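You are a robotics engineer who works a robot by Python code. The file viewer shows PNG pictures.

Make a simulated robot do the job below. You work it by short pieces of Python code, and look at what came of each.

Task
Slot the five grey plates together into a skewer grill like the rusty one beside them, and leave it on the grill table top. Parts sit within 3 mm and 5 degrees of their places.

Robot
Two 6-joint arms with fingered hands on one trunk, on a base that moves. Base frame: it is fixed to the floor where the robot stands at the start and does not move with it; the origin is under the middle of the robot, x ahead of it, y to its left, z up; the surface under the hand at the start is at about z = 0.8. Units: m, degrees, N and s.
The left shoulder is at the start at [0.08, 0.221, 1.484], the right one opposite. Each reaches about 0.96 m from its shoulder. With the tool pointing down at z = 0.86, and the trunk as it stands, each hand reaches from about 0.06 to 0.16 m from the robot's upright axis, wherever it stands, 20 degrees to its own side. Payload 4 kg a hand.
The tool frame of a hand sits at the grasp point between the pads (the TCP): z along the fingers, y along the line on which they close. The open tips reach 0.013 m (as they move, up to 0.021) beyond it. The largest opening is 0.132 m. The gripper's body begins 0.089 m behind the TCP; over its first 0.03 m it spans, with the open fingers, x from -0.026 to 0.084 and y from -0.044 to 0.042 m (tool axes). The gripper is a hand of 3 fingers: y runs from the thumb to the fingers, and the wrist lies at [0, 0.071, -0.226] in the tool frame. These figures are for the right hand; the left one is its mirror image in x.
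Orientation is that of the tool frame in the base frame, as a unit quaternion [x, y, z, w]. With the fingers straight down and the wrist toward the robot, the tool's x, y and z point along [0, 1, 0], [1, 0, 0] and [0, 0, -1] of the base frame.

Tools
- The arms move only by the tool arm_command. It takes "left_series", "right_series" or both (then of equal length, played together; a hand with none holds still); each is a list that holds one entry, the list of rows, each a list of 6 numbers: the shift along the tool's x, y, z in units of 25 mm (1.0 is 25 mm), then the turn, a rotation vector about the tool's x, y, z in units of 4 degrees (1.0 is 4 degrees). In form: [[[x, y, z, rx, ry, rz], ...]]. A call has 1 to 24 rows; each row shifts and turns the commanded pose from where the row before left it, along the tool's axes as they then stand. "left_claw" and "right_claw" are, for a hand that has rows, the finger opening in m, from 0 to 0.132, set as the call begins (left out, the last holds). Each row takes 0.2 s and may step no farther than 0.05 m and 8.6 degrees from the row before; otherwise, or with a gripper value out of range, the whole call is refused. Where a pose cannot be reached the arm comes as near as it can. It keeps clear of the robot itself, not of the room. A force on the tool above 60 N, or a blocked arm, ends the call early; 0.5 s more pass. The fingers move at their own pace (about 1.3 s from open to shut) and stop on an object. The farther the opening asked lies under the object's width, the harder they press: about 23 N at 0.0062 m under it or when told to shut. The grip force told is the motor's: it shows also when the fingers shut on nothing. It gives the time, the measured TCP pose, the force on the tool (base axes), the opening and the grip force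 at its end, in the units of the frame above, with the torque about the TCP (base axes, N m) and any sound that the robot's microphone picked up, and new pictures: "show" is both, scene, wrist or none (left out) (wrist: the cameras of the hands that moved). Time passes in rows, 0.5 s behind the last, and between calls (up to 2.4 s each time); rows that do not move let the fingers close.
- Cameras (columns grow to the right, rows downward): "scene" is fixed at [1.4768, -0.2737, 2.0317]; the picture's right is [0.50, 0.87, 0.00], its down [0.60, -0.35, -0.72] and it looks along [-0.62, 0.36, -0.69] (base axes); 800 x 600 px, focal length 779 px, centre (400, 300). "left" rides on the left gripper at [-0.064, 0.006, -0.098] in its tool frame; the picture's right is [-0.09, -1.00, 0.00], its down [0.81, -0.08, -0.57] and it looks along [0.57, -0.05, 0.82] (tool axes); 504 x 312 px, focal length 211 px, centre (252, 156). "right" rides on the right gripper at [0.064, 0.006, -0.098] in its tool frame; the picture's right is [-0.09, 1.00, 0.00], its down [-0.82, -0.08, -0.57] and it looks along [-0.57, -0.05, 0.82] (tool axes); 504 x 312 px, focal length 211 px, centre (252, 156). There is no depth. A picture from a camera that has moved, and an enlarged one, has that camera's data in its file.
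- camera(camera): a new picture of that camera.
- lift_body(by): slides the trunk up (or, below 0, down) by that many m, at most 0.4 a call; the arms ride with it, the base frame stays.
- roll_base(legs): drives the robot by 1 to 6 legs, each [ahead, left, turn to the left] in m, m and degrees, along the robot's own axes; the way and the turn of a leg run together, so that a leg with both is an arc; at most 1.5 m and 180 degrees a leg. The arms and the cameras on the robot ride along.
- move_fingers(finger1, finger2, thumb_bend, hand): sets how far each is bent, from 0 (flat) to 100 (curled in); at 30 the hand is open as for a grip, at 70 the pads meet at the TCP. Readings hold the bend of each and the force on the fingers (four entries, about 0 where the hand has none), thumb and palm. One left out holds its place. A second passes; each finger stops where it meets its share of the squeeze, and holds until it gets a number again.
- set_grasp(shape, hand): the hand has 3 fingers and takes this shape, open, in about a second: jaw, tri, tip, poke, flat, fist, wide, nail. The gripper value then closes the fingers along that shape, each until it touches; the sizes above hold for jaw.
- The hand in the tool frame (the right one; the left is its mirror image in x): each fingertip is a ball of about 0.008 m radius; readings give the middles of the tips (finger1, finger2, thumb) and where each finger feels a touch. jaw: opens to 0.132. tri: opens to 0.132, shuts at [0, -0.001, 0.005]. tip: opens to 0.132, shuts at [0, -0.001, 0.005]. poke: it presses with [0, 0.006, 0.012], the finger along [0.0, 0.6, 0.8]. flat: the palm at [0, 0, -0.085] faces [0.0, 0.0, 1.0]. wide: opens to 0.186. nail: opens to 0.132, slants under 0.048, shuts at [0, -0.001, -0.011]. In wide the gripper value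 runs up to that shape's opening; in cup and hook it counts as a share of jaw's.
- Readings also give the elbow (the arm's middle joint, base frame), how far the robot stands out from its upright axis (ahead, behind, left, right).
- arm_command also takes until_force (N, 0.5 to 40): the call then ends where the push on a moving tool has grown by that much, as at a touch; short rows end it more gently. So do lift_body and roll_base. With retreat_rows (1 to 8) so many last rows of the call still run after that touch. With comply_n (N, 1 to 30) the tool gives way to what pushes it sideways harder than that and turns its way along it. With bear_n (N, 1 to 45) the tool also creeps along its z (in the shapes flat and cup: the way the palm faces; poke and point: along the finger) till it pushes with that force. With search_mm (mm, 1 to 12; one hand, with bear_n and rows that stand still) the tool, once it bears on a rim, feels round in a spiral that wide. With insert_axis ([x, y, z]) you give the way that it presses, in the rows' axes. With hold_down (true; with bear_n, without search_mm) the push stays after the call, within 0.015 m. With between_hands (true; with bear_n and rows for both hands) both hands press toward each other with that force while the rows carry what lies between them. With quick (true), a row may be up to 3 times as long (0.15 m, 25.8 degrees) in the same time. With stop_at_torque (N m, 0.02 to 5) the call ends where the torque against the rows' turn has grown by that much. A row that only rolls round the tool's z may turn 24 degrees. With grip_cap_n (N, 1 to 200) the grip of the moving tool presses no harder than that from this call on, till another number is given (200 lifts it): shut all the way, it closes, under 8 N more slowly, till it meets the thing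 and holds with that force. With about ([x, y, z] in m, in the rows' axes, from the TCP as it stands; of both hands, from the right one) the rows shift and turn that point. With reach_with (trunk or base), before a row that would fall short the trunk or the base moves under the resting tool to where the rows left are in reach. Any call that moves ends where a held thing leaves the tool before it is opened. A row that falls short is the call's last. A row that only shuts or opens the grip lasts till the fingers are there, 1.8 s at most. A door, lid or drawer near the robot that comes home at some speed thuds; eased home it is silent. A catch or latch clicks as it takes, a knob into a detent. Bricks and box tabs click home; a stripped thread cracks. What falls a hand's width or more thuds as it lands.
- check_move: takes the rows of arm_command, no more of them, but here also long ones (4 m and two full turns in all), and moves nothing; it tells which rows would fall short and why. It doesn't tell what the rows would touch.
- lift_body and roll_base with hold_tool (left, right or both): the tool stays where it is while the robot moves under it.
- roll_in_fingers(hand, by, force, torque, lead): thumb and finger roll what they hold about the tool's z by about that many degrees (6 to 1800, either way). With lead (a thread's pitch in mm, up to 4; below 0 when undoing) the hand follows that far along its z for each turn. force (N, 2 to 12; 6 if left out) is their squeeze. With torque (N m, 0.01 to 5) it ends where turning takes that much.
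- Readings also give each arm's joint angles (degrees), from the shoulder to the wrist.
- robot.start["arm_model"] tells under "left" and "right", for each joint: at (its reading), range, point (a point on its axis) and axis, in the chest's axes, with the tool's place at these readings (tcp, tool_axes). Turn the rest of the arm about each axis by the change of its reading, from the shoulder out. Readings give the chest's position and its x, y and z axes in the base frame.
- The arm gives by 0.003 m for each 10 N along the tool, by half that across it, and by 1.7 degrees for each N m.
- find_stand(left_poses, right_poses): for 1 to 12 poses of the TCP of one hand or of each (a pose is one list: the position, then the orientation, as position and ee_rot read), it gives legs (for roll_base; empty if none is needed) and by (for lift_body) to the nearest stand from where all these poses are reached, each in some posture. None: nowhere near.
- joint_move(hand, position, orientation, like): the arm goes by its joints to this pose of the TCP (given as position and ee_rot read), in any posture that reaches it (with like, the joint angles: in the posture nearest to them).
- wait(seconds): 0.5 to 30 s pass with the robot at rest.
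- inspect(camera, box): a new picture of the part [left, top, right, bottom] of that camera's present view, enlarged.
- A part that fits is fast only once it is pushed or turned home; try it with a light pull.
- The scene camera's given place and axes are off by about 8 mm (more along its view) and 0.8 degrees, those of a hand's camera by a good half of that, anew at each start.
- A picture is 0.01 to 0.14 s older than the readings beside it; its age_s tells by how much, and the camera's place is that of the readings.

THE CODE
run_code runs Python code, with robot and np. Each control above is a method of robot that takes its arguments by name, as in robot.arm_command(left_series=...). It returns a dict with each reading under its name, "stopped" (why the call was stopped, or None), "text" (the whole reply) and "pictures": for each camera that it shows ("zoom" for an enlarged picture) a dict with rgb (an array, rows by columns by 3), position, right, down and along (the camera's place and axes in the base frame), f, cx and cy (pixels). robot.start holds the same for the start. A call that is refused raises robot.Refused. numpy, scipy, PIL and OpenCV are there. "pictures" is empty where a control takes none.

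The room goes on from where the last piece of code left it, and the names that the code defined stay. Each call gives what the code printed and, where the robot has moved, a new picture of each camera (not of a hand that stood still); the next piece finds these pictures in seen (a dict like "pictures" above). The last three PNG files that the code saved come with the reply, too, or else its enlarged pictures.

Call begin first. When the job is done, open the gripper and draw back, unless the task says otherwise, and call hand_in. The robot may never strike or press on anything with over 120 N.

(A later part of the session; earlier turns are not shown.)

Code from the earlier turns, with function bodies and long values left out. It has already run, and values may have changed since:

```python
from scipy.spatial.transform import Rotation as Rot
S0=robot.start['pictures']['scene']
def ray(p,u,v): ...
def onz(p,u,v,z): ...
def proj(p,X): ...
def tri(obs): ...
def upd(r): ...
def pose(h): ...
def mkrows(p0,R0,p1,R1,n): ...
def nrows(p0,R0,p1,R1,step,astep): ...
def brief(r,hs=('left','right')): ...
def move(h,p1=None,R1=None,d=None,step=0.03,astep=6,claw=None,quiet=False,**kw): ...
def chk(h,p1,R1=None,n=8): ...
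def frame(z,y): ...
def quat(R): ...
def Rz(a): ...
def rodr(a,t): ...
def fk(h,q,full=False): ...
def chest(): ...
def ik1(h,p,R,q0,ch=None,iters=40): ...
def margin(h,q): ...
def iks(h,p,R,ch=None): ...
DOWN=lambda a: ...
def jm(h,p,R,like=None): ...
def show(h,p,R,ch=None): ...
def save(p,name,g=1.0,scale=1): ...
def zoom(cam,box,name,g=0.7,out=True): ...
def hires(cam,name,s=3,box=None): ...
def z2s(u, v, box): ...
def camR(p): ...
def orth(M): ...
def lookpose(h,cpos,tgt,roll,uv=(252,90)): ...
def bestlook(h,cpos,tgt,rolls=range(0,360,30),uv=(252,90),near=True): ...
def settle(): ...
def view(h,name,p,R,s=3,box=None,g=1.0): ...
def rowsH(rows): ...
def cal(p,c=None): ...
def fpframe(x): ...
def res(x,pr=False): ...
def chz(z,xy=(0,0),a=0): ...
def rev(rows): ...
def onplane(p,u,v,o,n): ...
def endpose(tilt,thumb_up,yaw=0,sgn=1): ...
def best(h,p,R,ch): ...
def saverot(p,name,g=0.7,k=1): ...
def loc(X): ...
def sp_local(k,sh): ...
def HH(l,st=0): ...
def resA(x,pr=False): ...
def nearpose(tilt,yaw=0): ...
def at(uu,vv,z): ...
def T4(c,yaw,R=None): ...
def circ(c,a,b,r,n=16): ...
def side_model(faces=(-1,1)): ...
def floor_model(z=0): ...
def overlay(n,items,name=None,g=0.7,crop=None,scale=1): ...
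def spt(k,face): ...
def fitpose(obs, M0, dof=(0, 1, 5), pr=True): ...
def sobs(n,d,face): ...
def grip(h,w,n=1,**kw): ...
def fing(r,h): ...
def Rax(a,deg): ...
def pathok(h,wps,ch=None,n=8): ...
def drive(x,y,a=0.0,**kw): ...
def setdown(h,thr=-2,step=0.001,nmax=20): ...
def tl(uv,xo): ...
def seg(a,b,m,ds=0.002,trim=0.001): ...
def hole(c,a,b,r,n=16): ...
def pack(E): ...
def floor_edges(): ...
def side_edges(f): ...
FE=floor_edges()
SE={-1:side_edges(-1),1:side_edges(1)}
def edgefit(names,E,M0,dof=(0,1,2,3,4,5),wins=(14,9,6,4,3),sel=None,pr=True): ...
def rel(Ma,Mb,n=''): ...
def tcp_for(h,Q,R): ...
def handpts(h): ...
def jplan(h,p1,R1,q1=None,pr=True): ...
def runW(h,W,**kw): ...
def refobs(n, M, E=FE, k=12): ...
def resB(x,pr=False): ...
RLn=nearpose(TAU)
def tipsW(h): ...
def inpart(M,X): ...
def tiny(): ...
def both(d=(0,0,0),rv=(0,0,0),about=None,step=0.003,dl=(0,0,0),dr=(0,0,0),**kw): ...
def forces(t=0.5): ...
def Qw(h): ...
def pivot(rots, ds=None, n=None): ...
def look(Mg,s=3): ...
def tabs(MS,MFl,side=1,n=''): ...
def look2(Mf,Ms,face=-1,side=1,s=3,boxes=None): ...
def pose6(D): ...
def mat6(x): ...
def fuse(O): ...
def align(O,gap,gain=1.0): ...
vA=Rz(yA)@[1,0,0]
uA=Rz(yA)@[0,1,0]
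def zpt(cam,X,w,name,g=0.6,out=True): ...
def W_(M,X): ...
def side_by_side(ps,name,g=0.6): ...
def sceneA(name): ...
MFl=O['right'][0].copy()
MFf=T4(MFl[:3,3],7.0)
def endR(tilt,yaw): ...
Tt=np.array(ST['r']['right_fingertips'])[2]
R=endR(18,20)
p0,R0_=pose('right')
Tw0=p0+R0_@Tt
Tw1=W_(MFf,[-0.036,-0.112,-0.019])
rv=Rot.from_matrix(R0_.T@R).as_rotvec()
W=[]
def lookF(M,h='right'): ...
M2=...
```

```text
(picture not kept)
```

```python
move('left',d=[0,0,-0.003],quiet=True)
move('left',d=-vA*0.06,step=0.01,until_force=3)
wl=[(pose('left')[0]+[0,0,0.06],pose('left')[1]),(tcp_for('left',at(0.09,-0.08,1.03),RLn),RLn)]
if pathok('left',wl): runW('left',wl)
forces(0.5)
WL=jplan('left',np.array([0.74,0.0,1.05]),DOWN(192))
pathok('left',WL+[(np.array([0.78,0,1.0]),DOWN(192)),(np.array([0.78,0,0.888]),DOWN(192))],n=1)
```

```text
left p [ 0.4189 -0.0452  0.8597] y [0.349 0.035 0.937] z [ 0.921  0.172 -0.349] F [0.4, 0.4, 0.2] T [0.05, 0.01, 0.04] w 0.0454 gf 0.0 J [-46.7, -25.1, 0.0, 107.8, -27.2, -68.7, 62.8]
   left joints allow a turn about the tool's z of: [270.0, -70.0]
left margins [28, 10] q [ -41.  -15.    0.  136.  -17. -105.   43.]
left p [ 0.4462 -0.069   1.0437] y [0.465 0.072 0.883] z [ 0.873  0.129 -0.47 ] F [-0.6, 0.4, 0.4] T [-0.01, 0.04, -0.01] w 0.0452 gf 0.1 J [-40.8, -15.5, 0.0, 136.3, -17.0, -105.1, 42.4]
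   left joints allow a turn about the tool's z of: [20.0, -100.0]
l Fvuz [-0.3  0.2 -0. ] T [0.0, 0.0, -0.03] ff [0.0, 0.1, 0.0] bend [50.0, 50.0, 70.0] p [0.4464, -0.0694, 1.0432]
r Fvuz [-0.6 -1.6 -6.6] T [0.0, 0.04, -0.03] ff [0.0, 0.0, 6.6] bend [50.0, 50.0, 57.0] p [0.5314, -0.2553, 0.8782]
q1 [  -8.   38.    0.   76.  -13.  -76. -161.] 44
   [ 0.457 -0.079  1.042] lowest [ 0.437 -0.079  0.984]
   [ 0.511 -0.131  1.036] lowest [ 0.496 -0.115  0.979]
   [ 0.555 -0.169  1.029] lowest [ 0.55  -0.139  0.977]
   [ 0.592 -0.187  1.023] lowest [ 0.601 -0.147  0.977]
   [ 0.624 -0.18   1.017] lowest [ 0.649 -0.137  0.981]
   [ 0.657 -0.147  1.016] lowest [ 0.696 -0.108  0.99 ]
   [ 0.693 -0.09   1.024] lowest [ 0.743 -0.061  1.008]
   [ 0.733 -0.014  1.045] lowest [0.791 0.001 1.035]
   [0.74 0.   1.05] lowest [ 0.691 -0.01   1.04 ]
left margins [10, 11, 12, 12, 13, 13, 14, 15, 15, 16, 17, 17, 18, 19, 19, 20, 21, 21, 22, 23, 23, 24, 25, 25, 26, 27, 27, 28, 29, 29, 30, 30, 31, 32, 32, 33, 34, 34, 34, 29, 24, 20, 15, 10, 13, 21] q [  -8.   47.    0.   33.  -18.  -43. -151.]
at 291 s; pictures: scene, left
```

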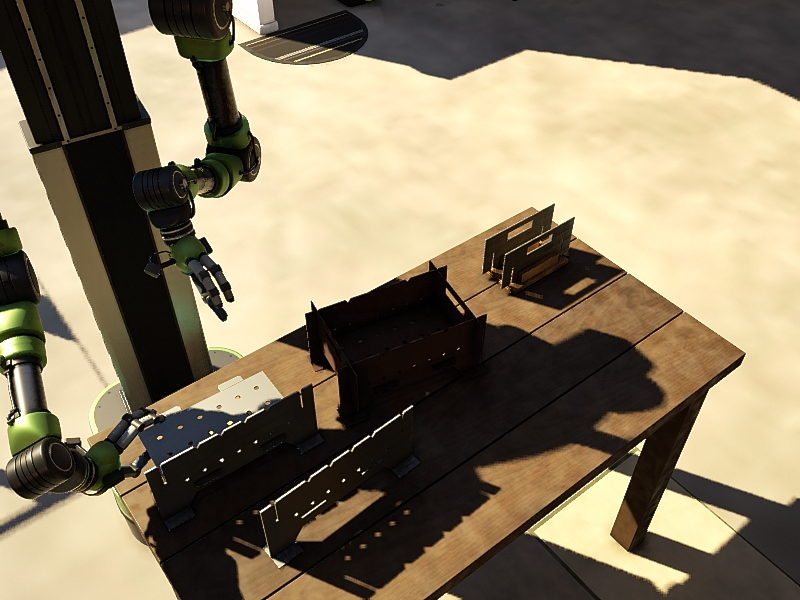

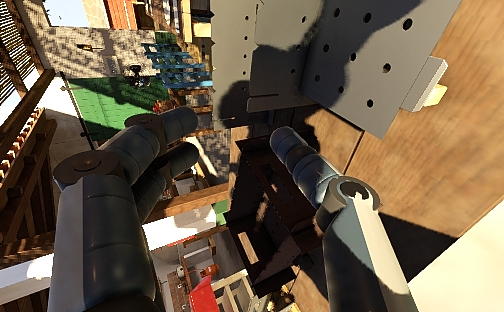

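```python
n=len(WL);W2=[(p+np.array([0,0.09,0.045])*np.sin(np.pi*(i+1)/n),R) for i,(p,R) in enumerate(WL)]
if pathok('left',W2,n=1):
    grip('left',0.06);runW('left',W2);settle()
    q=zoom('scene',[240,390,440,585],'Bz',0.6,False);q['cam']='scene'
    MB=edgefit('Bz',SE[1],T4([0.779,-0.002,0.7978],12),(0,1,5),wins=(20,12,7,4,3));overlay('Bz',[(side_model((1,)),MB)])
    hires('left','g1',3,[84,0,420,312]);Mx=edgefit('g1',SE[-1],MB,(0,1,5));overlay('g1',[(side_model((-1,)),Mx)])
```

```text
left margins [10, 10, 11, 11, 11, 12, 12, 12, 12, 13, 13, 13, 14, 14, 14, 15, 15, 16, 16, 17, 17, 18, 18, 19, 20, 21, 21, 22, 23, 24, 25, 26, 27, 28, 29, 30, 31, 32, 30, 26, 22, 18, 14, 10] q [  -8.   38.    0.   76.  -13.  -76. -161.]
left p [ 0.7355 -0.0038  1.0477] y [-0.98  -0.198 -0.003] z [ 0.003  0.    -1.   ] F [0.3, 0.7, -0.5] T [0.02, 0.0, 0.01] w 0.0601 gf 0.1 J [-8.8, 36.5, 0.0, 78.9, -13.2, -77.2, -161.2]
   left joints allow a turn about the tool's z of: [10.0, -110.0]
['Bz'] n 296 in 190 med 0.72 pos [0.7823 0.002  0.7978] zyx [11.8  0.   0. ]
['g1'] n 194 in 176 med 0.21 pos [0.7815 0.0031 0.7978] zyx [11.88  0.    0.  ]
at 303 s; pictures: scene, left, Bz_ov.png, g1_ov.png
```

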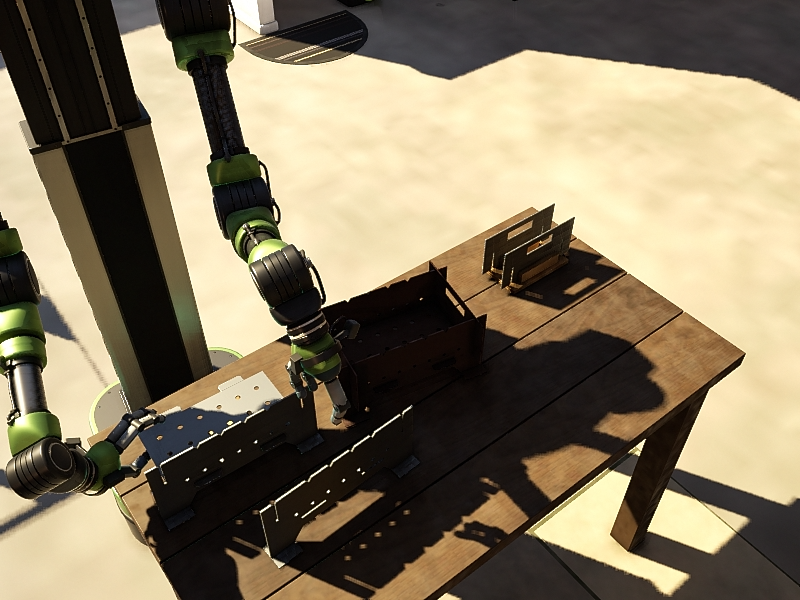

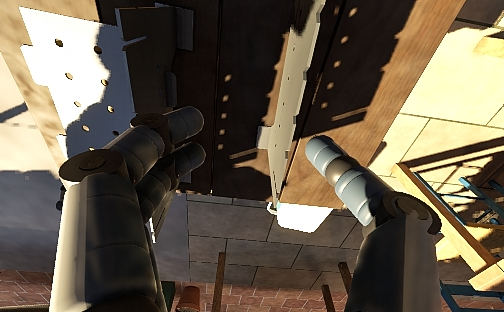

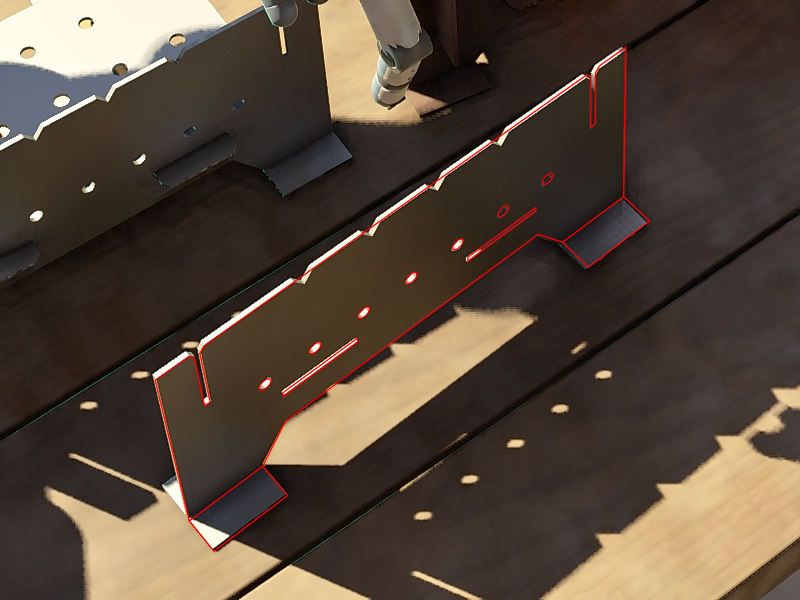

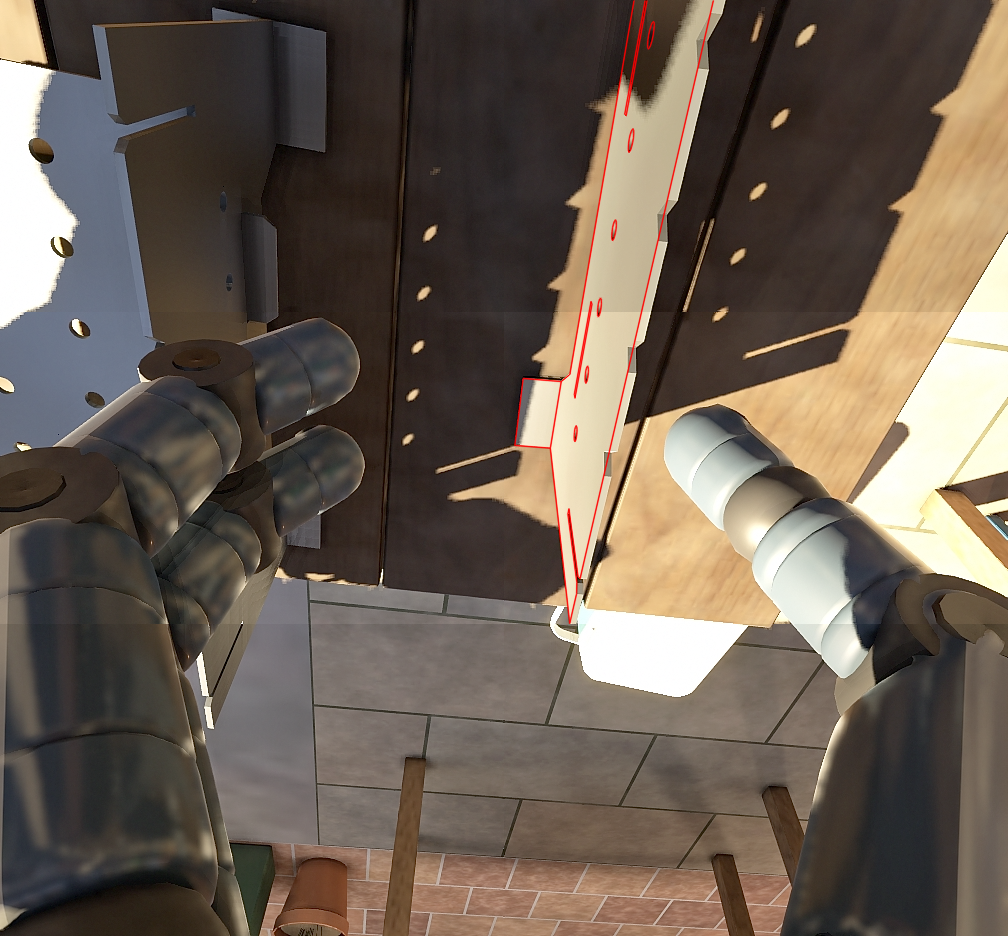

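```python
cB=np.array([0.7817,0.003,0]);yB=11.85;MFf=T4(M2[:3,3],6.9)
def atF(vv,uu,z): X=W_(MFf,[vv,uu,0]);X[2]=z;return X
carry=[(np.array([0.72,-0.06,1.075]),DOWN(190)),(atF(-0.118,0.01,1.075),DOWN(187)),(atF(-0.118,0.0,0.90),DOWN(187))]
if pathok('left',[(cB+[0,0,1.0],DOWN(yB+180)),(cB+[0,0,0.893],DOWN(yB+180))]+carry):
    move('left',cB+[0,0,1.0],DOWN(yB+180),quiet=True)
    move('left',cB+[0,0,0.92],DOWN(yB+180),step=0.02,until_force=8,quiet=True)
    move('left',cB+[0,0,0.894],DOWN(yB+180),step=0.01)
    r=grip('left',0.02);r=grip('left',0.0);r=forces(0.5);fing(r,'left')
    GB=np.linalg.inv(T4(*[pose('left')[0],0],R=pose('left')[1]))@T4([cB[0],cB[1],0.7985],yB)
    r=move('left',d=[0,0,0.03],step=0.005);r=forces(1)
```

```text
left margins [10, 13, 13, 10, 13] q [ -40.   -2.    0.  108.  -29.  -78. -134.]
left p [0.7825 0.0027 0.8927] y [-0.98  -0.201  0.003] z [-0.003 -0.    -1.   ] F [-1.0, 0.0, 0.2] T [-0.02, 0.0, 0.01] w 0.0601 gf 0.1 J [-7.7, 44.7, 0.0, 38.2, -17.1, -45.8, -153.0]
   left joints allow a turn about the tool's z of: [10.0, -20.0]
l Fvuz [ 1.4  0.6 -3. ] T [-0.01, 0.0, 0.03] ff [10.7, 9.4, 21.1] bend [70.0, 70.0, 72.0] p [0.7825, 0.0034, 0.8933]
r Fvuz [-1.3 -1.2 -6.2] T [-0.02, 0.06, 0.0] ff [0.0, 0.1, 6.7] bend [50.0, 50.0, 57.0] p [0.5304, -0.2544, 0.8784]
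  tips [[-0.0125, 0.0077, 0.0055], [0.0111, 0.008, 0.0055], [0.0004, -0.0067, 0.0023]] bend [70.0, 70.0, 72.0] ff [10.7, 9.4, 0.0, 0.0, 21.1, 0.0] mean [1.34, 0.81, -2.99]
left p [0.7811 0.0029 0.9247] y [-0.98  -0.198 -0.005] z [ 0.004  0.005 -1.   ] F [-0.1, -0.2, -10.1] T [0.0, -0.01, 0.01] w 0.0 gf 22.6 J [-7.8, 42.1, 0.0, 48.3, -15.8, -52.7, -155.5]
   left joints allow a turn about the tool's z of: [10.0, -40.0]
l Fvuz [  0.1   0.  -10.5] T [0.0, 0.0, -0.01] ff [10.0, 10.3, 19.8] bend [70.0, 70.0, 72.0] p [0.7812, 0.003, 0.9247]
r Fvuz [-1.5 -1.6 -6.7] T [0.01, 0.04, 0.01] ff [0.1, 0.0, 6.5] bend [50.0, 50.0, 57.0] p [0.5306, -0.2544, 0.8782]
at 316 s; pictures: scene, left
```

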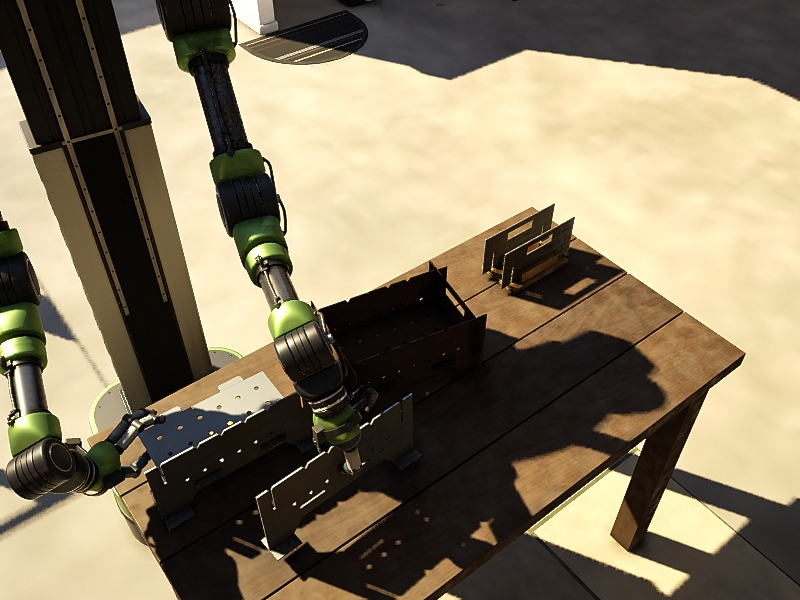

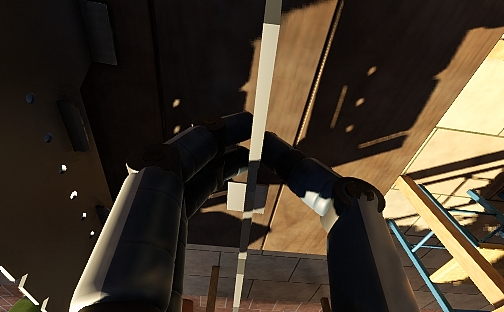

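```python
def TH_(h): p,R=pose(h);return T4(p,0,R)
def sceneB(M,name='Bz',dof=(0,1,2,3,4,5)):
    c=proj(cal(dict(S0,cam='scene')),W_(M,[0,0,0.075]));q=zoom('scene',[max(0,c[0]-120),c[1]-90,max(0,c[0]-120)+240,c[1]+90],name,0.6,False);q['cam']='scene'
    return edgefit(name,SE[1],M,dof,wins=(20,12,7,4,3))
move('left',[0.76,-0.02,1.075],DOWN(191),step=0.015);forces(0.5)
Mx=sceneB(TH_('left')@GB);rel(TH_('left')@GB,Mx)
lo=min(W_(Mx,[0,s*0.16,0])[2] for s in(1,-1));print('lowest',lo)
if lo>0.968:
    move('left',*carry[1],step=0.015,astep=2);forces(1)
    Mx=sceneB(TH_('left')@GB);rel(TH_('left')@GB,Mx)
overlay('Bz',[(side_model((1,)),Mx)])
```

```text
left p [ 0.7617 -0.019   1.0776] y [-0.981 -0.196  0.001] z [-0.002  0.001 -1.   ] F [0.4, 1.2, -9.6] T [0.02, 0.04, -0.02] w 0.0 gf 23.1 J [-9.9, 42.6, 0.0, 73.3, -13.7, -77.9, -160.6]
   left joints allow a turn about the tool's z of: [10.0, -90.0]
l Fvuz [  0.2  -0.2 -10.6] T [0.01, 0.03, -0.04] ff [10.3, 9.8, 19.2] bend [70.0, 70.0, 71.0] p [0.7639, -0.0195, 1.0763]
r Fvuz [-1.4 -1.2 -6.8] T [0.02, 0.03, -0.03] ff [0.0, 0.0, 6.6] bend [50.0, 50.0, 57.0] p [0.5306, -0.2544, 0.8781]
['Bz'] n 290 in 274 med 0.25 pos [ 0.7639 -0.0199  0.9728] zyx [10.87 -3.64 -1.93]
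 rel mm [ 0.45 -0.13 -8.7 ] zyx [-0.5  -3.48 -1.91]
lowest 0.9674369539795777
at 319 s; pictures: scene, left, Bz_ov.png
```

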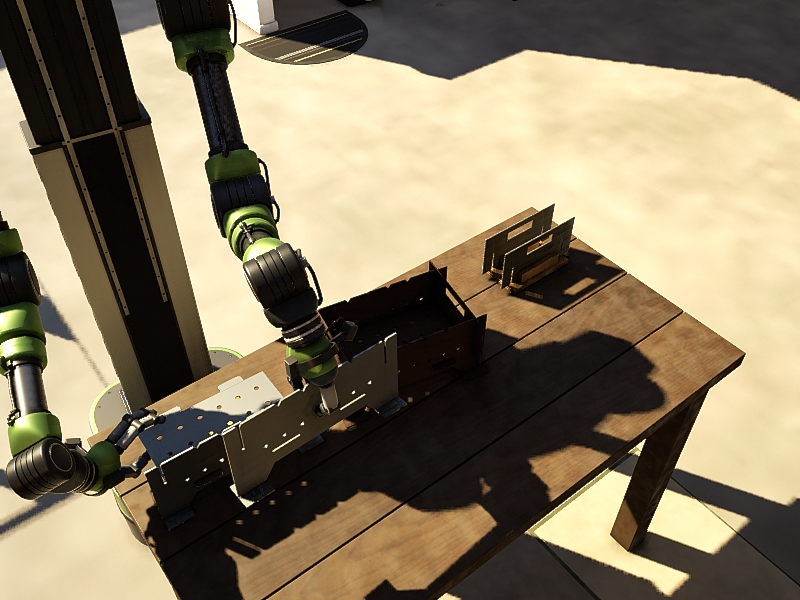

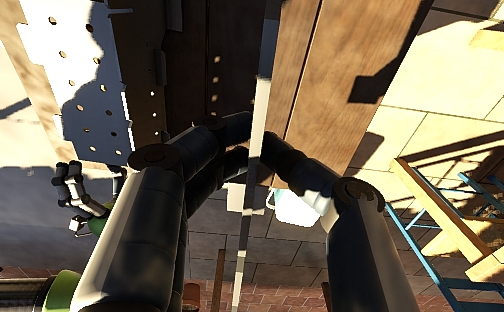

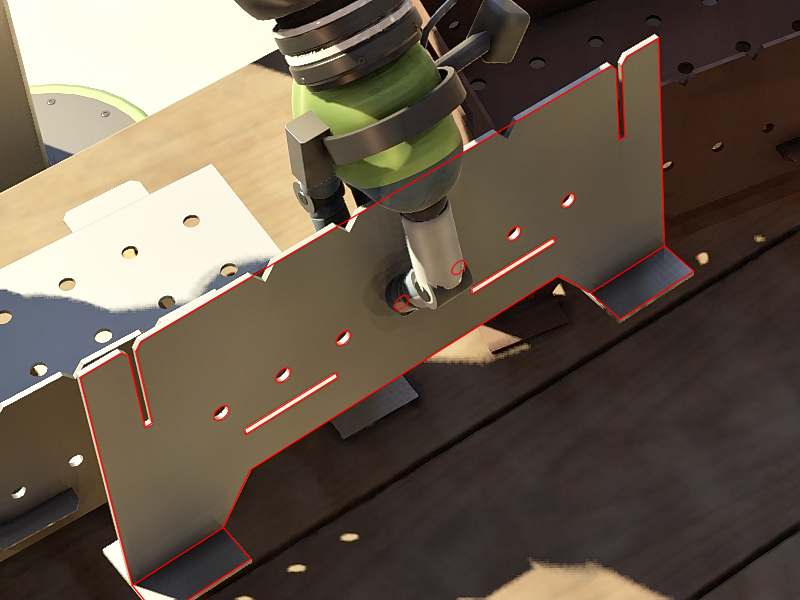

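```python
move('left',d=[0,0,0.015],quiet=True)
if pathok('left',[(atF(-0.122,0.01,1.09),DOWN(187))]):
    move('left',atF(-0.122,0.01,1.09),DOWN(187),step=0.015,astep=2);forces(0.5)
    move('left',atF(-0.122,0.005,0.98),DOWN(187),step=0.01,until_force=4);forces(0.5)
    Mx=sceneB(TH_('left')@GB@mat6(np.r_[0,0,-0.005,np.radians([-1.9,-3.5,0])]));rel(TH_('left')@GB,Mx);overlay('Bz',[(side_model((1,)),Mx)])
```

```text
left margins [7] q [ -39.   10.    0.  130.  -29. -107. -151.]
left p [ 0.4338 -0.1444  1.0897] y [-0.993 -0.119  0.   ] z [ 0.    -0.006 -1.   ] F [0.3, -0.2, -9.8] T [-0.01, 0.01, -0.03] w 0.0 gf 23.1 J [-39.7, 9.5, 0.0, 130.5, -29.0, -107.4, -150.7]
   left joints allow a turn about the tool's z of: [20.0, -20.0]
l Fvuz [ -0.2   0.1 -10. ] T [0.0, -0.01, 0.0] ff [9.8, 9.2, 18.4] bend [70.0, 70.0, 71.0] p [0.4322, -0.1446, 1.0887]
r Fvuz [-0.5 -0.5 -6.4] T [-0.01, 0.02, 0.01] ff [0.1, 0.0, 6.6] bend [50.0, 50.0, 57.0] p [0.5304, -0.2546, 0.8783]
left p [ 0.4361 -0.153   0.982 ] y [-0.993 -0.116  0.003] z [-0.003 -0.003 -1.   ] F [-0.5, -0.3, -10.9] T [0.0, -0.01, -0.03] w 0.0 gf 22.8 J [-40.4, 0.6, 0.0, 119.9, -27.9, -90.4, -140.8]
   left joints allow a turn about the tool's z of: [30.0, -40.0]
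l Fvuz [ -0.2  -0.  -10.5] T [0.01, 0.0, 0.0] ff [10.2, 9.3, 18.9] bend [71.0, 70.0, 70.0] p [0.4361, -0.153, 0.982]
r Fvuz [-0.6 -1.  -6.7] T [0.01, 0.01, 0.0] ff [0.0, 0.0, 6.7] bend [50.0, 50.0, 57.0] p [0.5304, -0.2545, 0.8783]
['Bz'] n 300 in 268 med 0.27 pos [ 0.4334 -0.1532  0.8764] zyx [ 5.33 -2.87 -2.29]
 rel mm [ -2.05   0.99 -10.81] zyx [-1.58 -2.72 -1.95]
at 332 s; pictures: scene, left, Bz_ov.png
```

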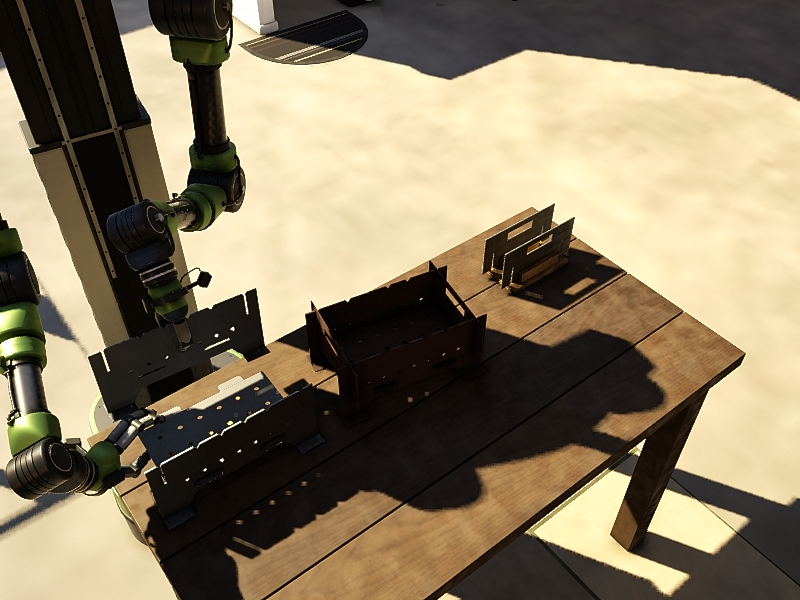

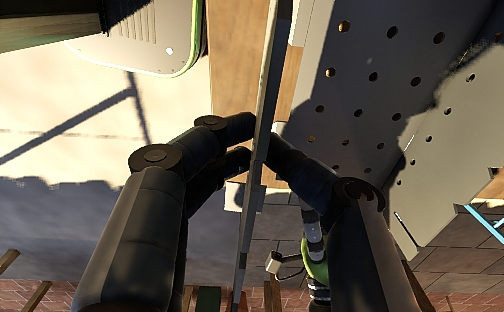

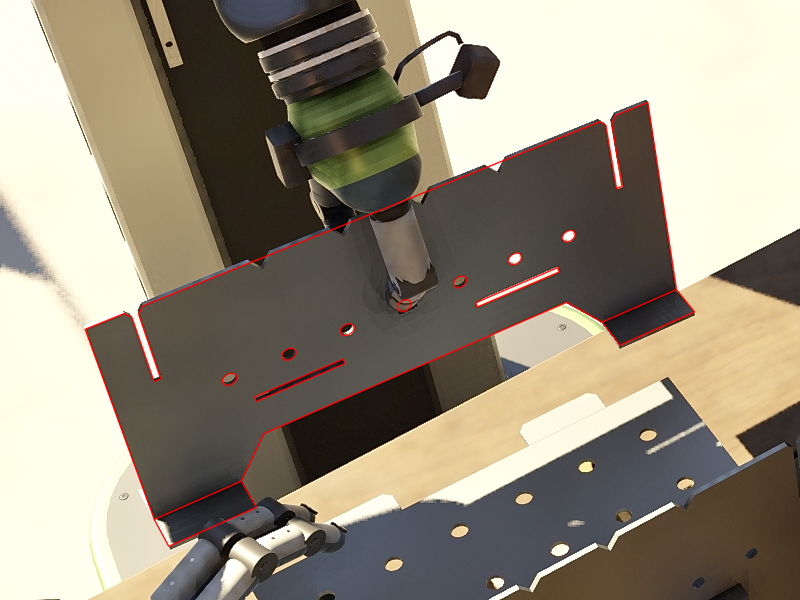

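```python
GB=np.linalg.inv(TH_('left'))@Mx;GB[:3,3]+=TH_('left')[:3,:3].T@[0.005,-0.003,0.008]
tgtB=T4(atF(-0.116,0.0,0.812),6.9);Tn=tgtB@np.linalg.inv(GB);print(Tn[:3,3])
move('left',[Tn[0,3],Tn[1,3],0.975],Tn[:3,:3],step=0.005,astep=1,quiet=True)
move('left',Tn[:3,3],Tn[:3,:3],step=0.008,until_force=3);forces(0.5)
hires('right','g2',3,[168,0,504,312]);M2=edgefit('g2',FE,M2)
MB=edgefit('g2',SE[1],TH_('left')@GB,(0,1,2),wins=(30,20,12));MB=edgefit('g2',SE[1],MB,wins=(20,12,7,4,3));tabs(MB,M2,-1)
overlay('g2',[(floor_model(),M2),(side_model((1,)),MB)],g=0.6)
```

```text
[ 0.4434 -0.1559  0.9097]
left p [ 0.4414 -0.1564  0.9111] y [-0.988 -0.149  0.051] z [-0.056  0.033 -0.998] F [0.9, -0.1, -10.1] T [0.0, 0.02, -0.01] w 0.0 gf 23.4 J [-40.0, 1.0, 0.0, 107.8, -28.4, -84.0, -135.7]
   left joints allow a turn about the tool's z of: [30.0, -50.0]
l Fvuz [  0.2  -0.2 -10.5] T [0.0, -0.02, -0.01] ff [10.1, 9.2, 19.2] bend [71.0, 71.0, 70.0] p [0.4413, -0.1564, 0.9111]
r Fvuz [-0.2 -0.6 -6.8] T [-0.01, 0.06, 0.01] ff [0.1, 0.0, 6.7] bend [50.0, 50.0, 57.0] p [0.5304, -0.2545, 0.8783]
['g2'] n 406 in 331 med 0.34 pos [ 0.5548 -0.1409  0.8577] zyx [ 6.82 -0.74 -0.29]
['g2'] n 227 in 92 med 1.3 pos [ 0.4389 -0.1498  0.8147] zyx [6.98 0.02 0.2 ]
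['g2'] n 216 in 164 med 0.39 pos [ 0.4404 -0.1534  0.8151] zyx [ 7.38 -0.19  0.03]
 gap [18.8 19.3 20.5 20.1] du -1.4 dz [-16.5 -16.8 -17.5 -17.3] yaw,aboutU,aboutV [-0.56 -0.55 -0.32]
at 337 s; pictures: scene, left, g2_ov.png
```

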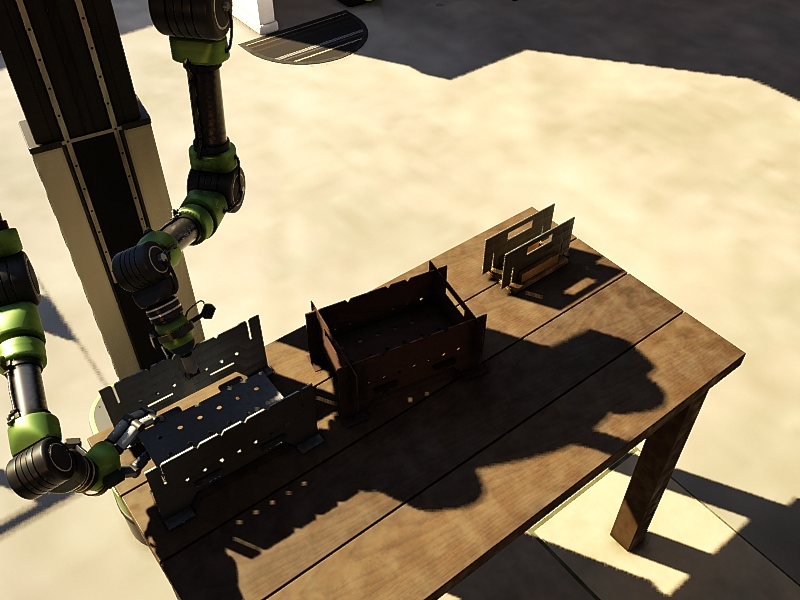

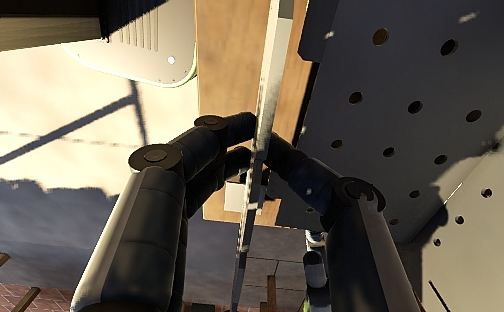

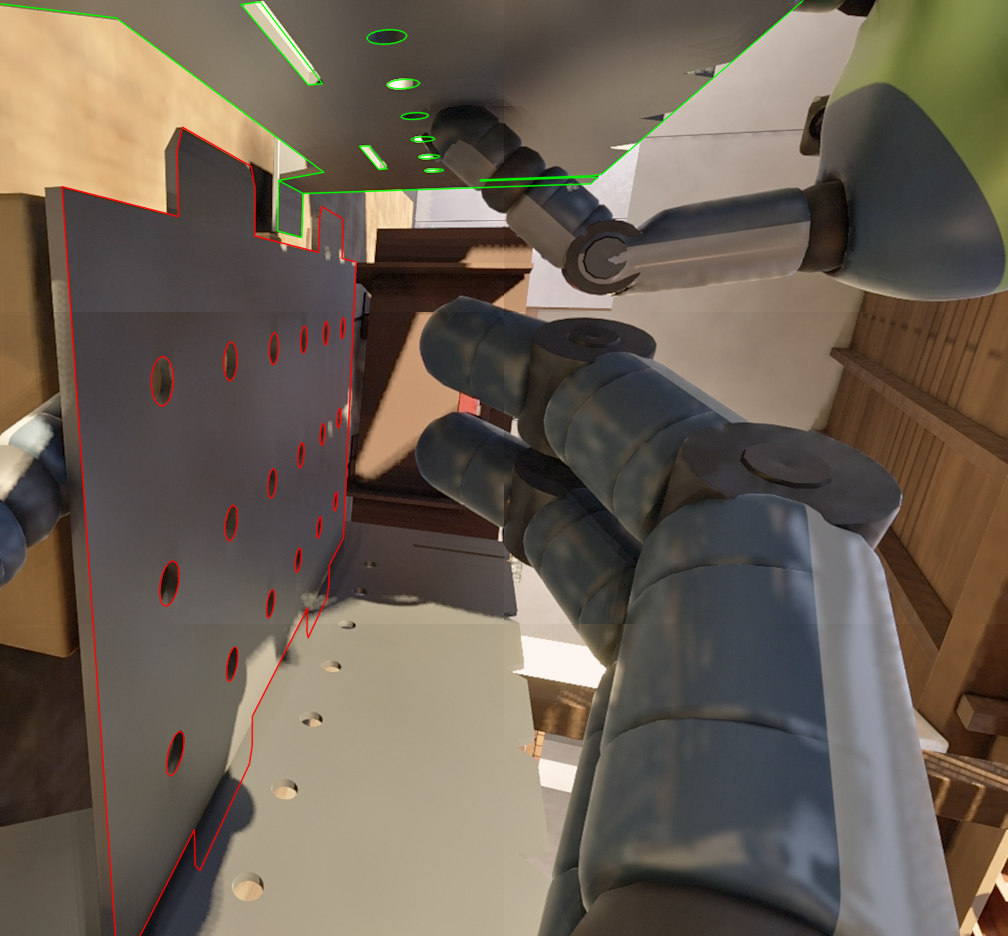

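```python
def lookB():
    global M2,MB
    hires('right','g2',3,[168,0,504,312]);M2=edgefit('g2',FE,M2,wins=(20,12,7,4,3))
    MB=edgefit('g2',SE[1],MB,(0,1,2),wins=(20,12));MB=edgefit('g2',SE[1],MB,wins=(12,7,4,3));tabs(MB,M2,-1,'right');tiny()
def lookS():
    q=zoom('scene',[90,330,300,488],'Bz',0.6,False);q['cam']='scene'
    a=edgefit('Bz',FE,M2,(0,1),wins=(20,12,7),pr=False,sel=lambda X:X[:,0]<0.02);a=edgefit('Bz',FE,a,(0,1),wins=(7,4,3),sel=lambda X:X[:,0]<0.02)
    Mb=a@np.linalg.inv(M2)@MB
    b=edgefit('Bz',SE[1],Mb,(1,2),wins=(12,7,4,3));tabs(b,a,-1,'scene');return a,b
def alignB(gap,du=0,dz=0,gain=1,rot=True):
    global MB
    e=Rot.from_matrix(M2[:3,:3]).as_euler('ZYX');Rt=Rot.from_euler('ZYX',[e[0],e[1]*0.5,e[2]]).as_matrix() if rot else MB[:3,:3]
    slot=W_(M2,[-(0.094+gap+0.0015),du,-0.0015+dz]);tgt=T4(slot-Rt@[0,0,0.05685],0,Rt)
    Tn=tgt@np.linalg.inv(MB)@TH_('left');p,R=pose('left');print('move mm',((Tn[:3,3]-p)@Rz(6.9)*1000).round(1),'rot',np.degrees(Rot.from_matrix(Tn[:3,:3]@R.T).as_rotvec()).round(2))
    move('left',Tn[:3,3],Tn[:3,:3],step=0.002,astep=0.5,quiet=True);MB=tgt
move('right',d=[0,0,0.0028],step=0.001,quiet=True);forces(1);lookB()
alignB(0.008);forces(0.5);lookB();a,b=lookS();overlay('Bz',[(floor_model(),a),(side_model((1,)),b)],g=0.6)
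```

```text
l Fvuz [  0.2   0.  -10.3] T [-0.05, 0.01, 0.03] ff [10.2, 9.1, 19.2] bend [71.0, 70.0, 70.0] p [0.4413, -0.1564, 0.9111]
r Fvuz [ 0.2 -1.3 -6.6] T [0.0, 0.01, -0.01] ff [0.0, 0.0, 6.7] bend [50.0, 50.0, 57.0] p [0.5317, -0.2539, 0.8808]
['g2'] n 408 in 331 med 0.34 pos [ 0.5555 -0.1398  0.859 ] zyx [ 6.66  0.63 -0.38]
['g2'] n 230 in 132 med 0.82 pos [ 0.441  -0.152   0.8148] zyx [ 7.38 -0.19  0.03]
['g2'] n 219 in 172 med 0.38 pos [ 0.4415 -0.1525  0.8149] zyx [ 7.3  -0.35 -0.01]
right gap [18.5 19.  20.4 19.9] du -0.9 dz [-12.7 -13.  -13.8 -13.6] yaw,aboutU,aboutV [-0.64  0.98 -0.38]
move mm [ 11.9  -0.5 -13. ] rot [-0.45  0.61 -0.64]
l Fvuz [  0.1   0.1 -10.1] T [-0.01, 0.04, -0.02] ff [10.1, 9.3, 19.5] bend [71.0, 71.0, 70.0] p [0.4552, -0.1567, 0.8953]
r Fvuz [-0.1 -1.3 -6.6] T [0.03, 0.03, -0.01] ff [0.1, 0.0, 6.8] bend [50.0, 50.0, 57.0] p [0.5317, -0.2539, 0.8808]
['g2'] n 408 in 336 med 0.34 pos [ 0.5554 -0.1398  0.859 ] zyx [ 6.68  0.62 -0.38]
['g2'] n 245 in 77 med 1.84 pos [ 0.4535 -0.1518  0.7992] zyx [ 6.66  0.31 -0.38]
['g2'] n 224 in 167 med 0.45 pos [ 0.4536 -0.1526  0.7996] zyx [ 7.04  0.2  -0.11]
right gap [6.3 6.6 7.4 7.2] du 0.7 dz [2.5 2.3 1.7 1.9] yaw,aboutU,aboutV [-0.36  0.42 -0.27]
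['Bz'] n 262 in 162 med 0.77 pos [ 0.5579 -0.141   0.859 ] zyx [ 6.68  0.62 -0.38]
['Bz'] n 277 in 150 med 0.89 pos [ 0.4563 -0.1553  0.7996] zyx [ 7.04  0.2  -0.11]
scene gap [6.3 6.6 7.4 7.2] du 2.3 dz [2.5 2.3 1.7 1.9] yaw,aboutU,aboutV [-0.36  0.42 -0.27]
at 342 s; pictures: scene, left, none.png, Bz_ov.png
```

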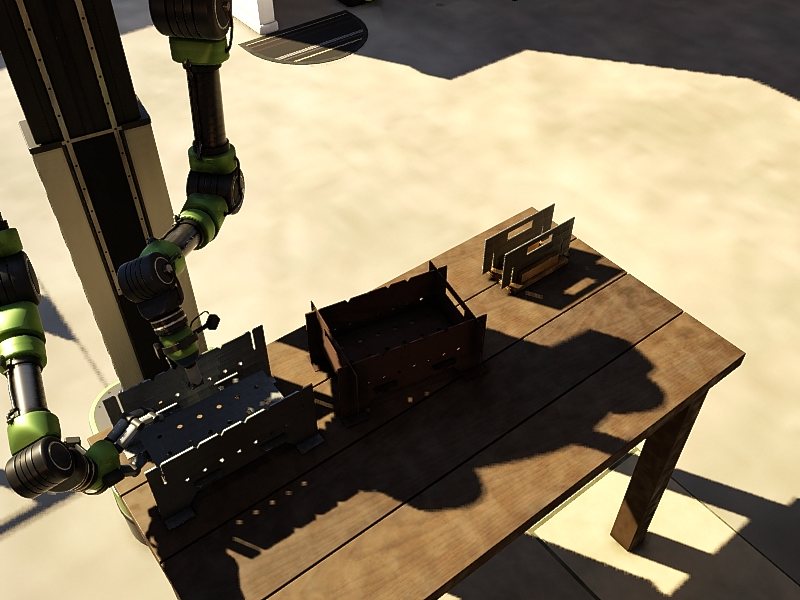

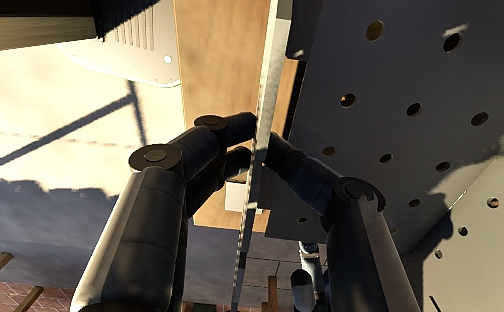

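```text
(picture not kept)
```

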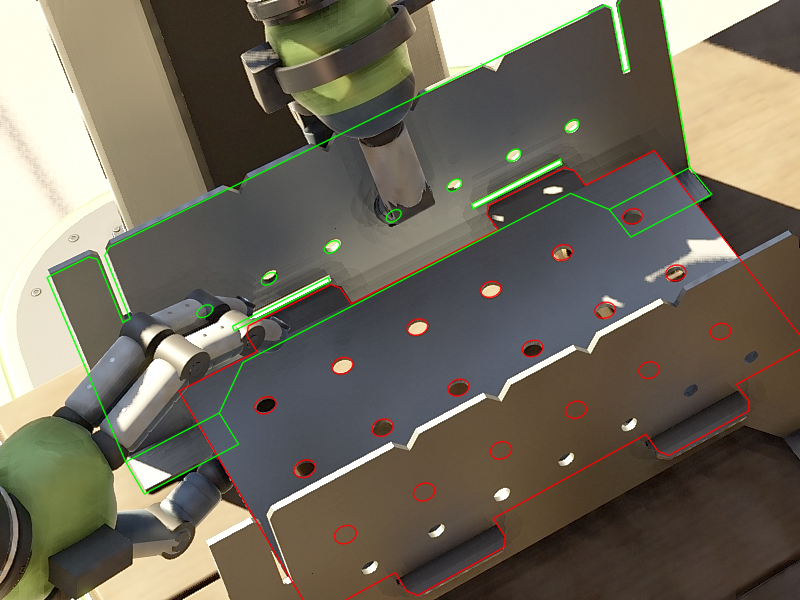

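```python
alignB(0.003,du=0.0006);forces(0.5);lookB();a,b=lookS()
za=zpt('right',W_(M2,[-0.094,-0.055,0]),100,'z1',out=False);zb=zpt('right',W_(M2,[-0.094,0.065,0]),84,'z2',out=False);side_by_side([za,zb],'zz',0.6)
```

```text
move mm [3.9 1.5 2.1] rot [-0.28  0.08 -0.36]
l Fvuz [ -0.2   0.1 -10.3] T [-0.01, -0.02, 0.0] ff [10.1, 9.4, 19.6] bend [71.0, 71.0, 70.0] p [0.4596, -0.1543, 0.8978]
r Fvuz [ 0.3 -1.  -6.6] T [0.01, 0.0, -0.02] ff [0.0, 0.0, 6.8] bend [50.0, 50.0, 57.0] p [0.5317, -0.2539, 0.8808]
['g2'] n 408 in 332 med 0.34 pos [ 0.5555 -0.1398  0.859 ] zyx [ 6.67  0.62 -0.38]
['g2'] n 254 in 89 med 1.98 pos [ 0.458  -0.1525  0.8017] zyx [ 6.68  0.31 -0.38]
['g2'] n 228 in 166 med 0.46 pos [ 0.4577 -0.1519  0.8014] zyx [ 6.42  0.47 -0.72]
right gap [2.9 2.7 2.1 2.3] du -0.0 dz [-0.1  0.1  0.9  0.6] yaw,aboutU,aboutV [0.25 0.14 0.34]
['Bz'] n 258 in 167 med 0.7 pos [ 0.5579 -0.1409  0.859 ] zyx [ 6.67  0.62 -0.38]
['Bz'] n 264 in 158 med 0.66 pos [ 0.4604 -0.1549  0.8018] zyx [ 6.42  0.47 -0.72]
scene gap [2.9 2.7 2.1 2.3] du 1.9 dz [-0.6 -0.3  0.4  0.2] yaw,aboutU,aboutV [0.25 0.14 0.34]
at 343 s; pictures: scene, left, none.png, zz.png
```

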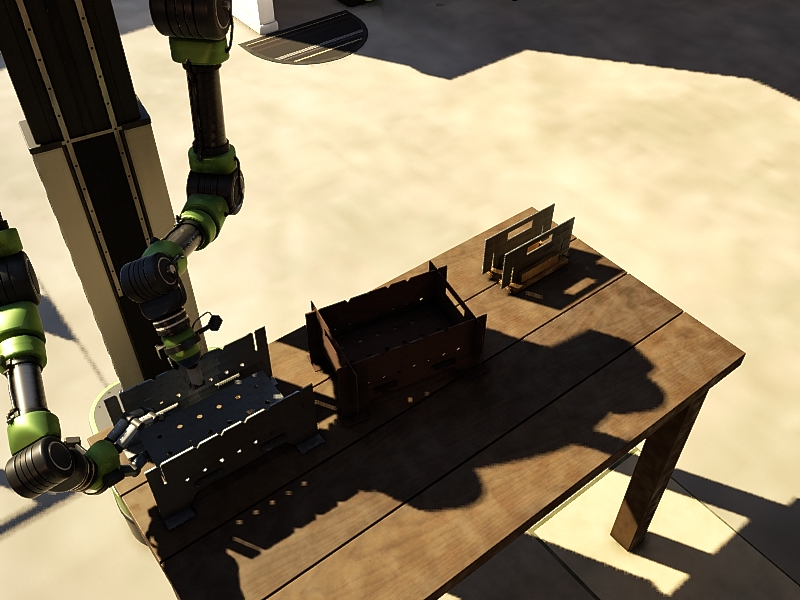

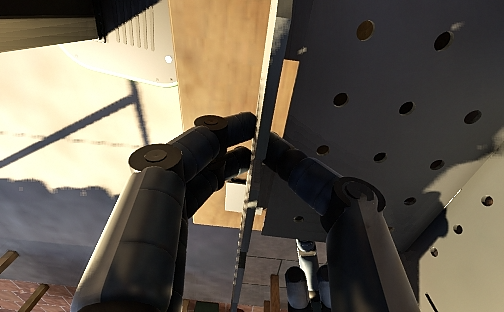

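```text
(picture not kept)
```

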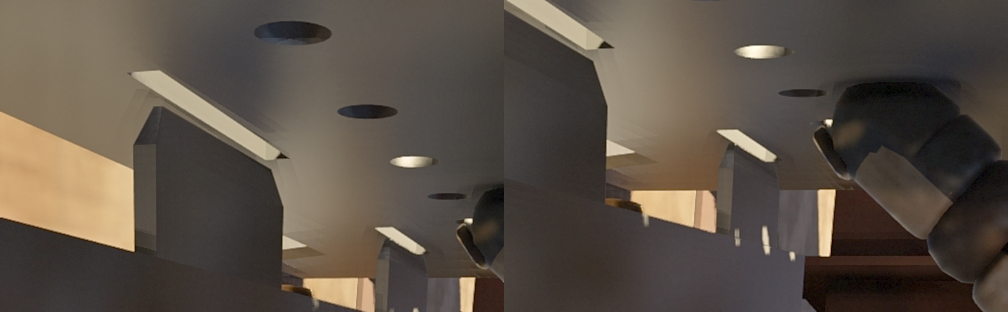

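```python
vF=Rz(6.7)@[1,0,0];uF=Rz(6.7)@[0,1,0]
move('left',d=uF*0.0007,quiet=True)
for k in range(5):
    move('left',d=vF*0.002,step=0.001,quiet=True);r=forces(0.5);MB[:3,3]+=vF*0.002
    if np.array(r['left_mean force'])@vF<-2.2: break
lookB()
za=zpt('right',W_(M2,[-0.085,-0.055,0]),100,'z1',out=False);zb=zpt('right',W_(M2,[-0.085,0.065,0]),84,'z2',out=False);side_by_side([za,zb],'zz',0.6)
```

```text
l Fvuz [  0.1  -0.2 -10.6] T [-0.04, -0.01, -0.01] ff [10.0, 9.3, 19.5] bend [71.0, 71.0, 70.0] p [0.4625, -0.1527, 0.8983]
r Fvuz [ 0.5 -1.  -6.5] T [0.04, -0.01, 0.03] ff [0.0, 0.1, 6.8] bend [50.0, 50.0, 57.0] p [0.5317, -0.2538, 0.8808]
l Fvuz [  0.3   0.1 -10.6] T [0.01, -0.03, 0.01] ff [10.0, 9.3, 19.4] bend [71.0, 71.0, 70.0] p [0.4634, -0.1529, 0.8977]
r Fvuz [ 0.1 -1.  -6.5] T [0.02, -0.01, 0.05] ff [0.0, 0.0, 6.7] bend [50.0, 50.0, 57.0] p [0.5317, -0.2538, 0.8809]
l Fvuz [ -0.5  -0.1 -10.5] T [0.0, -0.01, 0.02] ff [10.0, 9.4, 19.4] bend [71.0, 71.0, 70.0] p [0.4647, -0.1511, 0.8977]
r Fvuz [ 0.5 -1.2 -7.3] T [-0.01, 0.0, -0.01] ff [0.0, 0.0, 6.8] bend [50.0, 50.0, 57.0] p [0.5317, -0.2538, 0.8808]
l Fvuz [  0.1  -0.2 -10.5] T [0.02, -0.02, 0.03] ff [10.1, 9.2, 19.6] bend [71.0, 71.0, 70.0] p [0.4666, -0.1512, 0.8977]
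r Fvuz [ 0.  -0.9 -6.4] T [0.05, 0.01, 0.01] ff [0.1, 0.1, 6.5] bend [50.0, 50.0, 57.0] p [0.5316, -0.2538, 0.8809]
l Fvuz [ -0.4  -0.6 -10.4] T [-0.02, -0.01, 0.01] ff [10.3, 9.2, 19.5] bend [71.0, 71.0, 70.0] p [0.4695, -0.1514, 0.8975]
r Fvuz [ 0.2 -1.  -7.2] T [0.01, 0.01, 0.01] ff [0.1, 0.0, 6.8] bend [50.0, 50.0, 57.0] p [0.5316, -0.2538, 0.8808]
['g2'] n 402 in 336 med 0.33 pos [ 0.5554 -0.1397  0.859 ] zyx [ 6.63  0.62 -0.38]
['g2'] n 271 in 104 med 3.04 pos [ 0.4669 -0.1473  0.8016] zyx [ 6.42  0.47 -0.72]
['g2'] n 216 in 173 med 0.32 pos [ 0.4669 -0.1483  0.8014] zyx [ 6.53  0.56 -0.55]
right gap [-7.1 -7.1 -7.4 -7.3] du -2.3 dz [-0.1  0.1  0.4  0.3] yaw,aboutU,aboutV [0.11 0.05 0.17]
at 350 s; pictures: scene, left, none.png, zz.png
```

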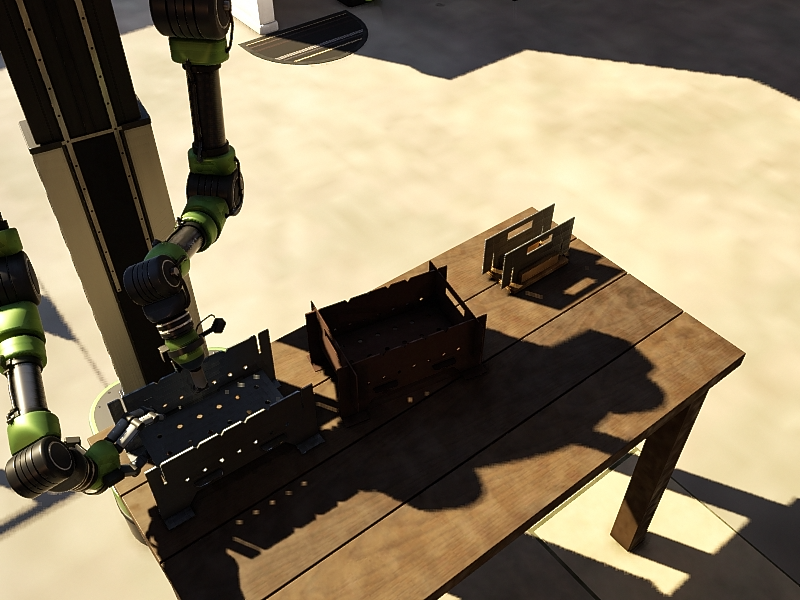

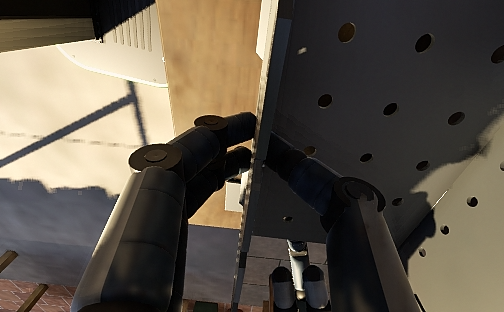

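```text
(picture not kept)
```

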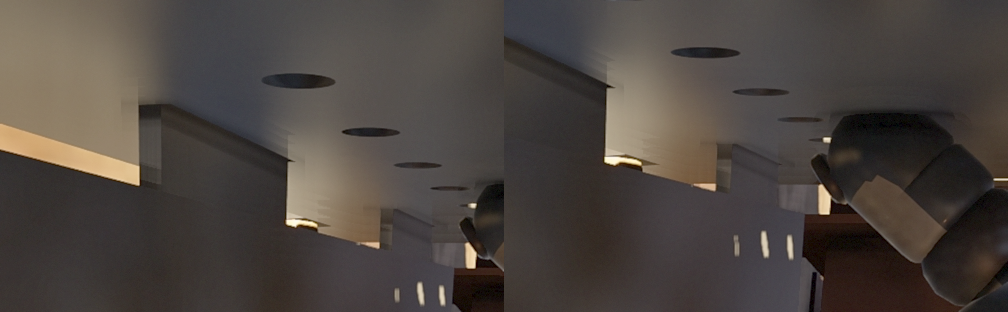

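```python
for k in range(8):
    d=0.002 if k<4 else 0.001
    move('left',d=vF*d,step=0.001,quiet=True);r=upd(robot.wait(seconds=0.5));MB[:3,3]+=vF*d
    F=np.array(r['left_mean force'])@Rz(6.7);print(k,F.round(1),r['left_ft_torque'],r['right_mean force'])
    if F[0]<-1.8: break
lookB()
za=zpt('right',W_(M2,[-0.08,-0.065,0]),140,'z1',out=False);zb=zpt('right',W_(M2,[-0.08,0.065,0]),84,'z2',out=False);side_by_side([za,zb],'zz',0.6)
```

```text
0 [ -0.2  -1.  -10.6] [0.0, -0.01, -0.03] [0.07, -0.82, -6.53]
1 [ -0.4  -1.8 -10.8] [-0.03, -0.01, -0.01] [0.22, 0.15, -5.77]
2 [ -0.6  -1.4 -11.4] [-0.02, 0.0, 0.01] [-0.26, -1.01, -5.89]
3 [ -0.5   0.1 -11.6] [0.01, -0.03, -0.03] [0.18, -0.74, -5.51]
4 [ -0.4   0.3 -11.4] [-0.02, 0.04, 0.06] [-0.29, -0.93, -5.78]
5 [ -1.2   0.2 -10.4] [-0.01, 0.04, 0.03] [-0.14, -1.05, -6.36]
6 [-1.9 -0.7 -9.9] [-0.01, 0.03, 0.02] [-0.01, -0.15, -5.5]
['g2'] n 384 in 318 med 0.31 pos [ 0.5553 -0.1398  0.8595] zyx [ 6.6   0.98 -0.38]
['g2'] n 250 in 30 med 5.86 pos [ 0.4824 -0.1603  0.8075] zyx [ 6.53  0.56 -0.55]
['g2'] n 169 in 80 med 1.18 pos [ 0.4837 -0.1593  0.8049] zyx [ 5.8  0.4 -2.8]
right gap [-21.4 -22.  -23.8 -23.2] du 8.1 dz [-5.5 -3.7  1.8 -0. ] yaw,aboutU,aboutV [0.83 0.54 2.42]
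at 358 s; pictures: scene, left, none.png, zz.png
```

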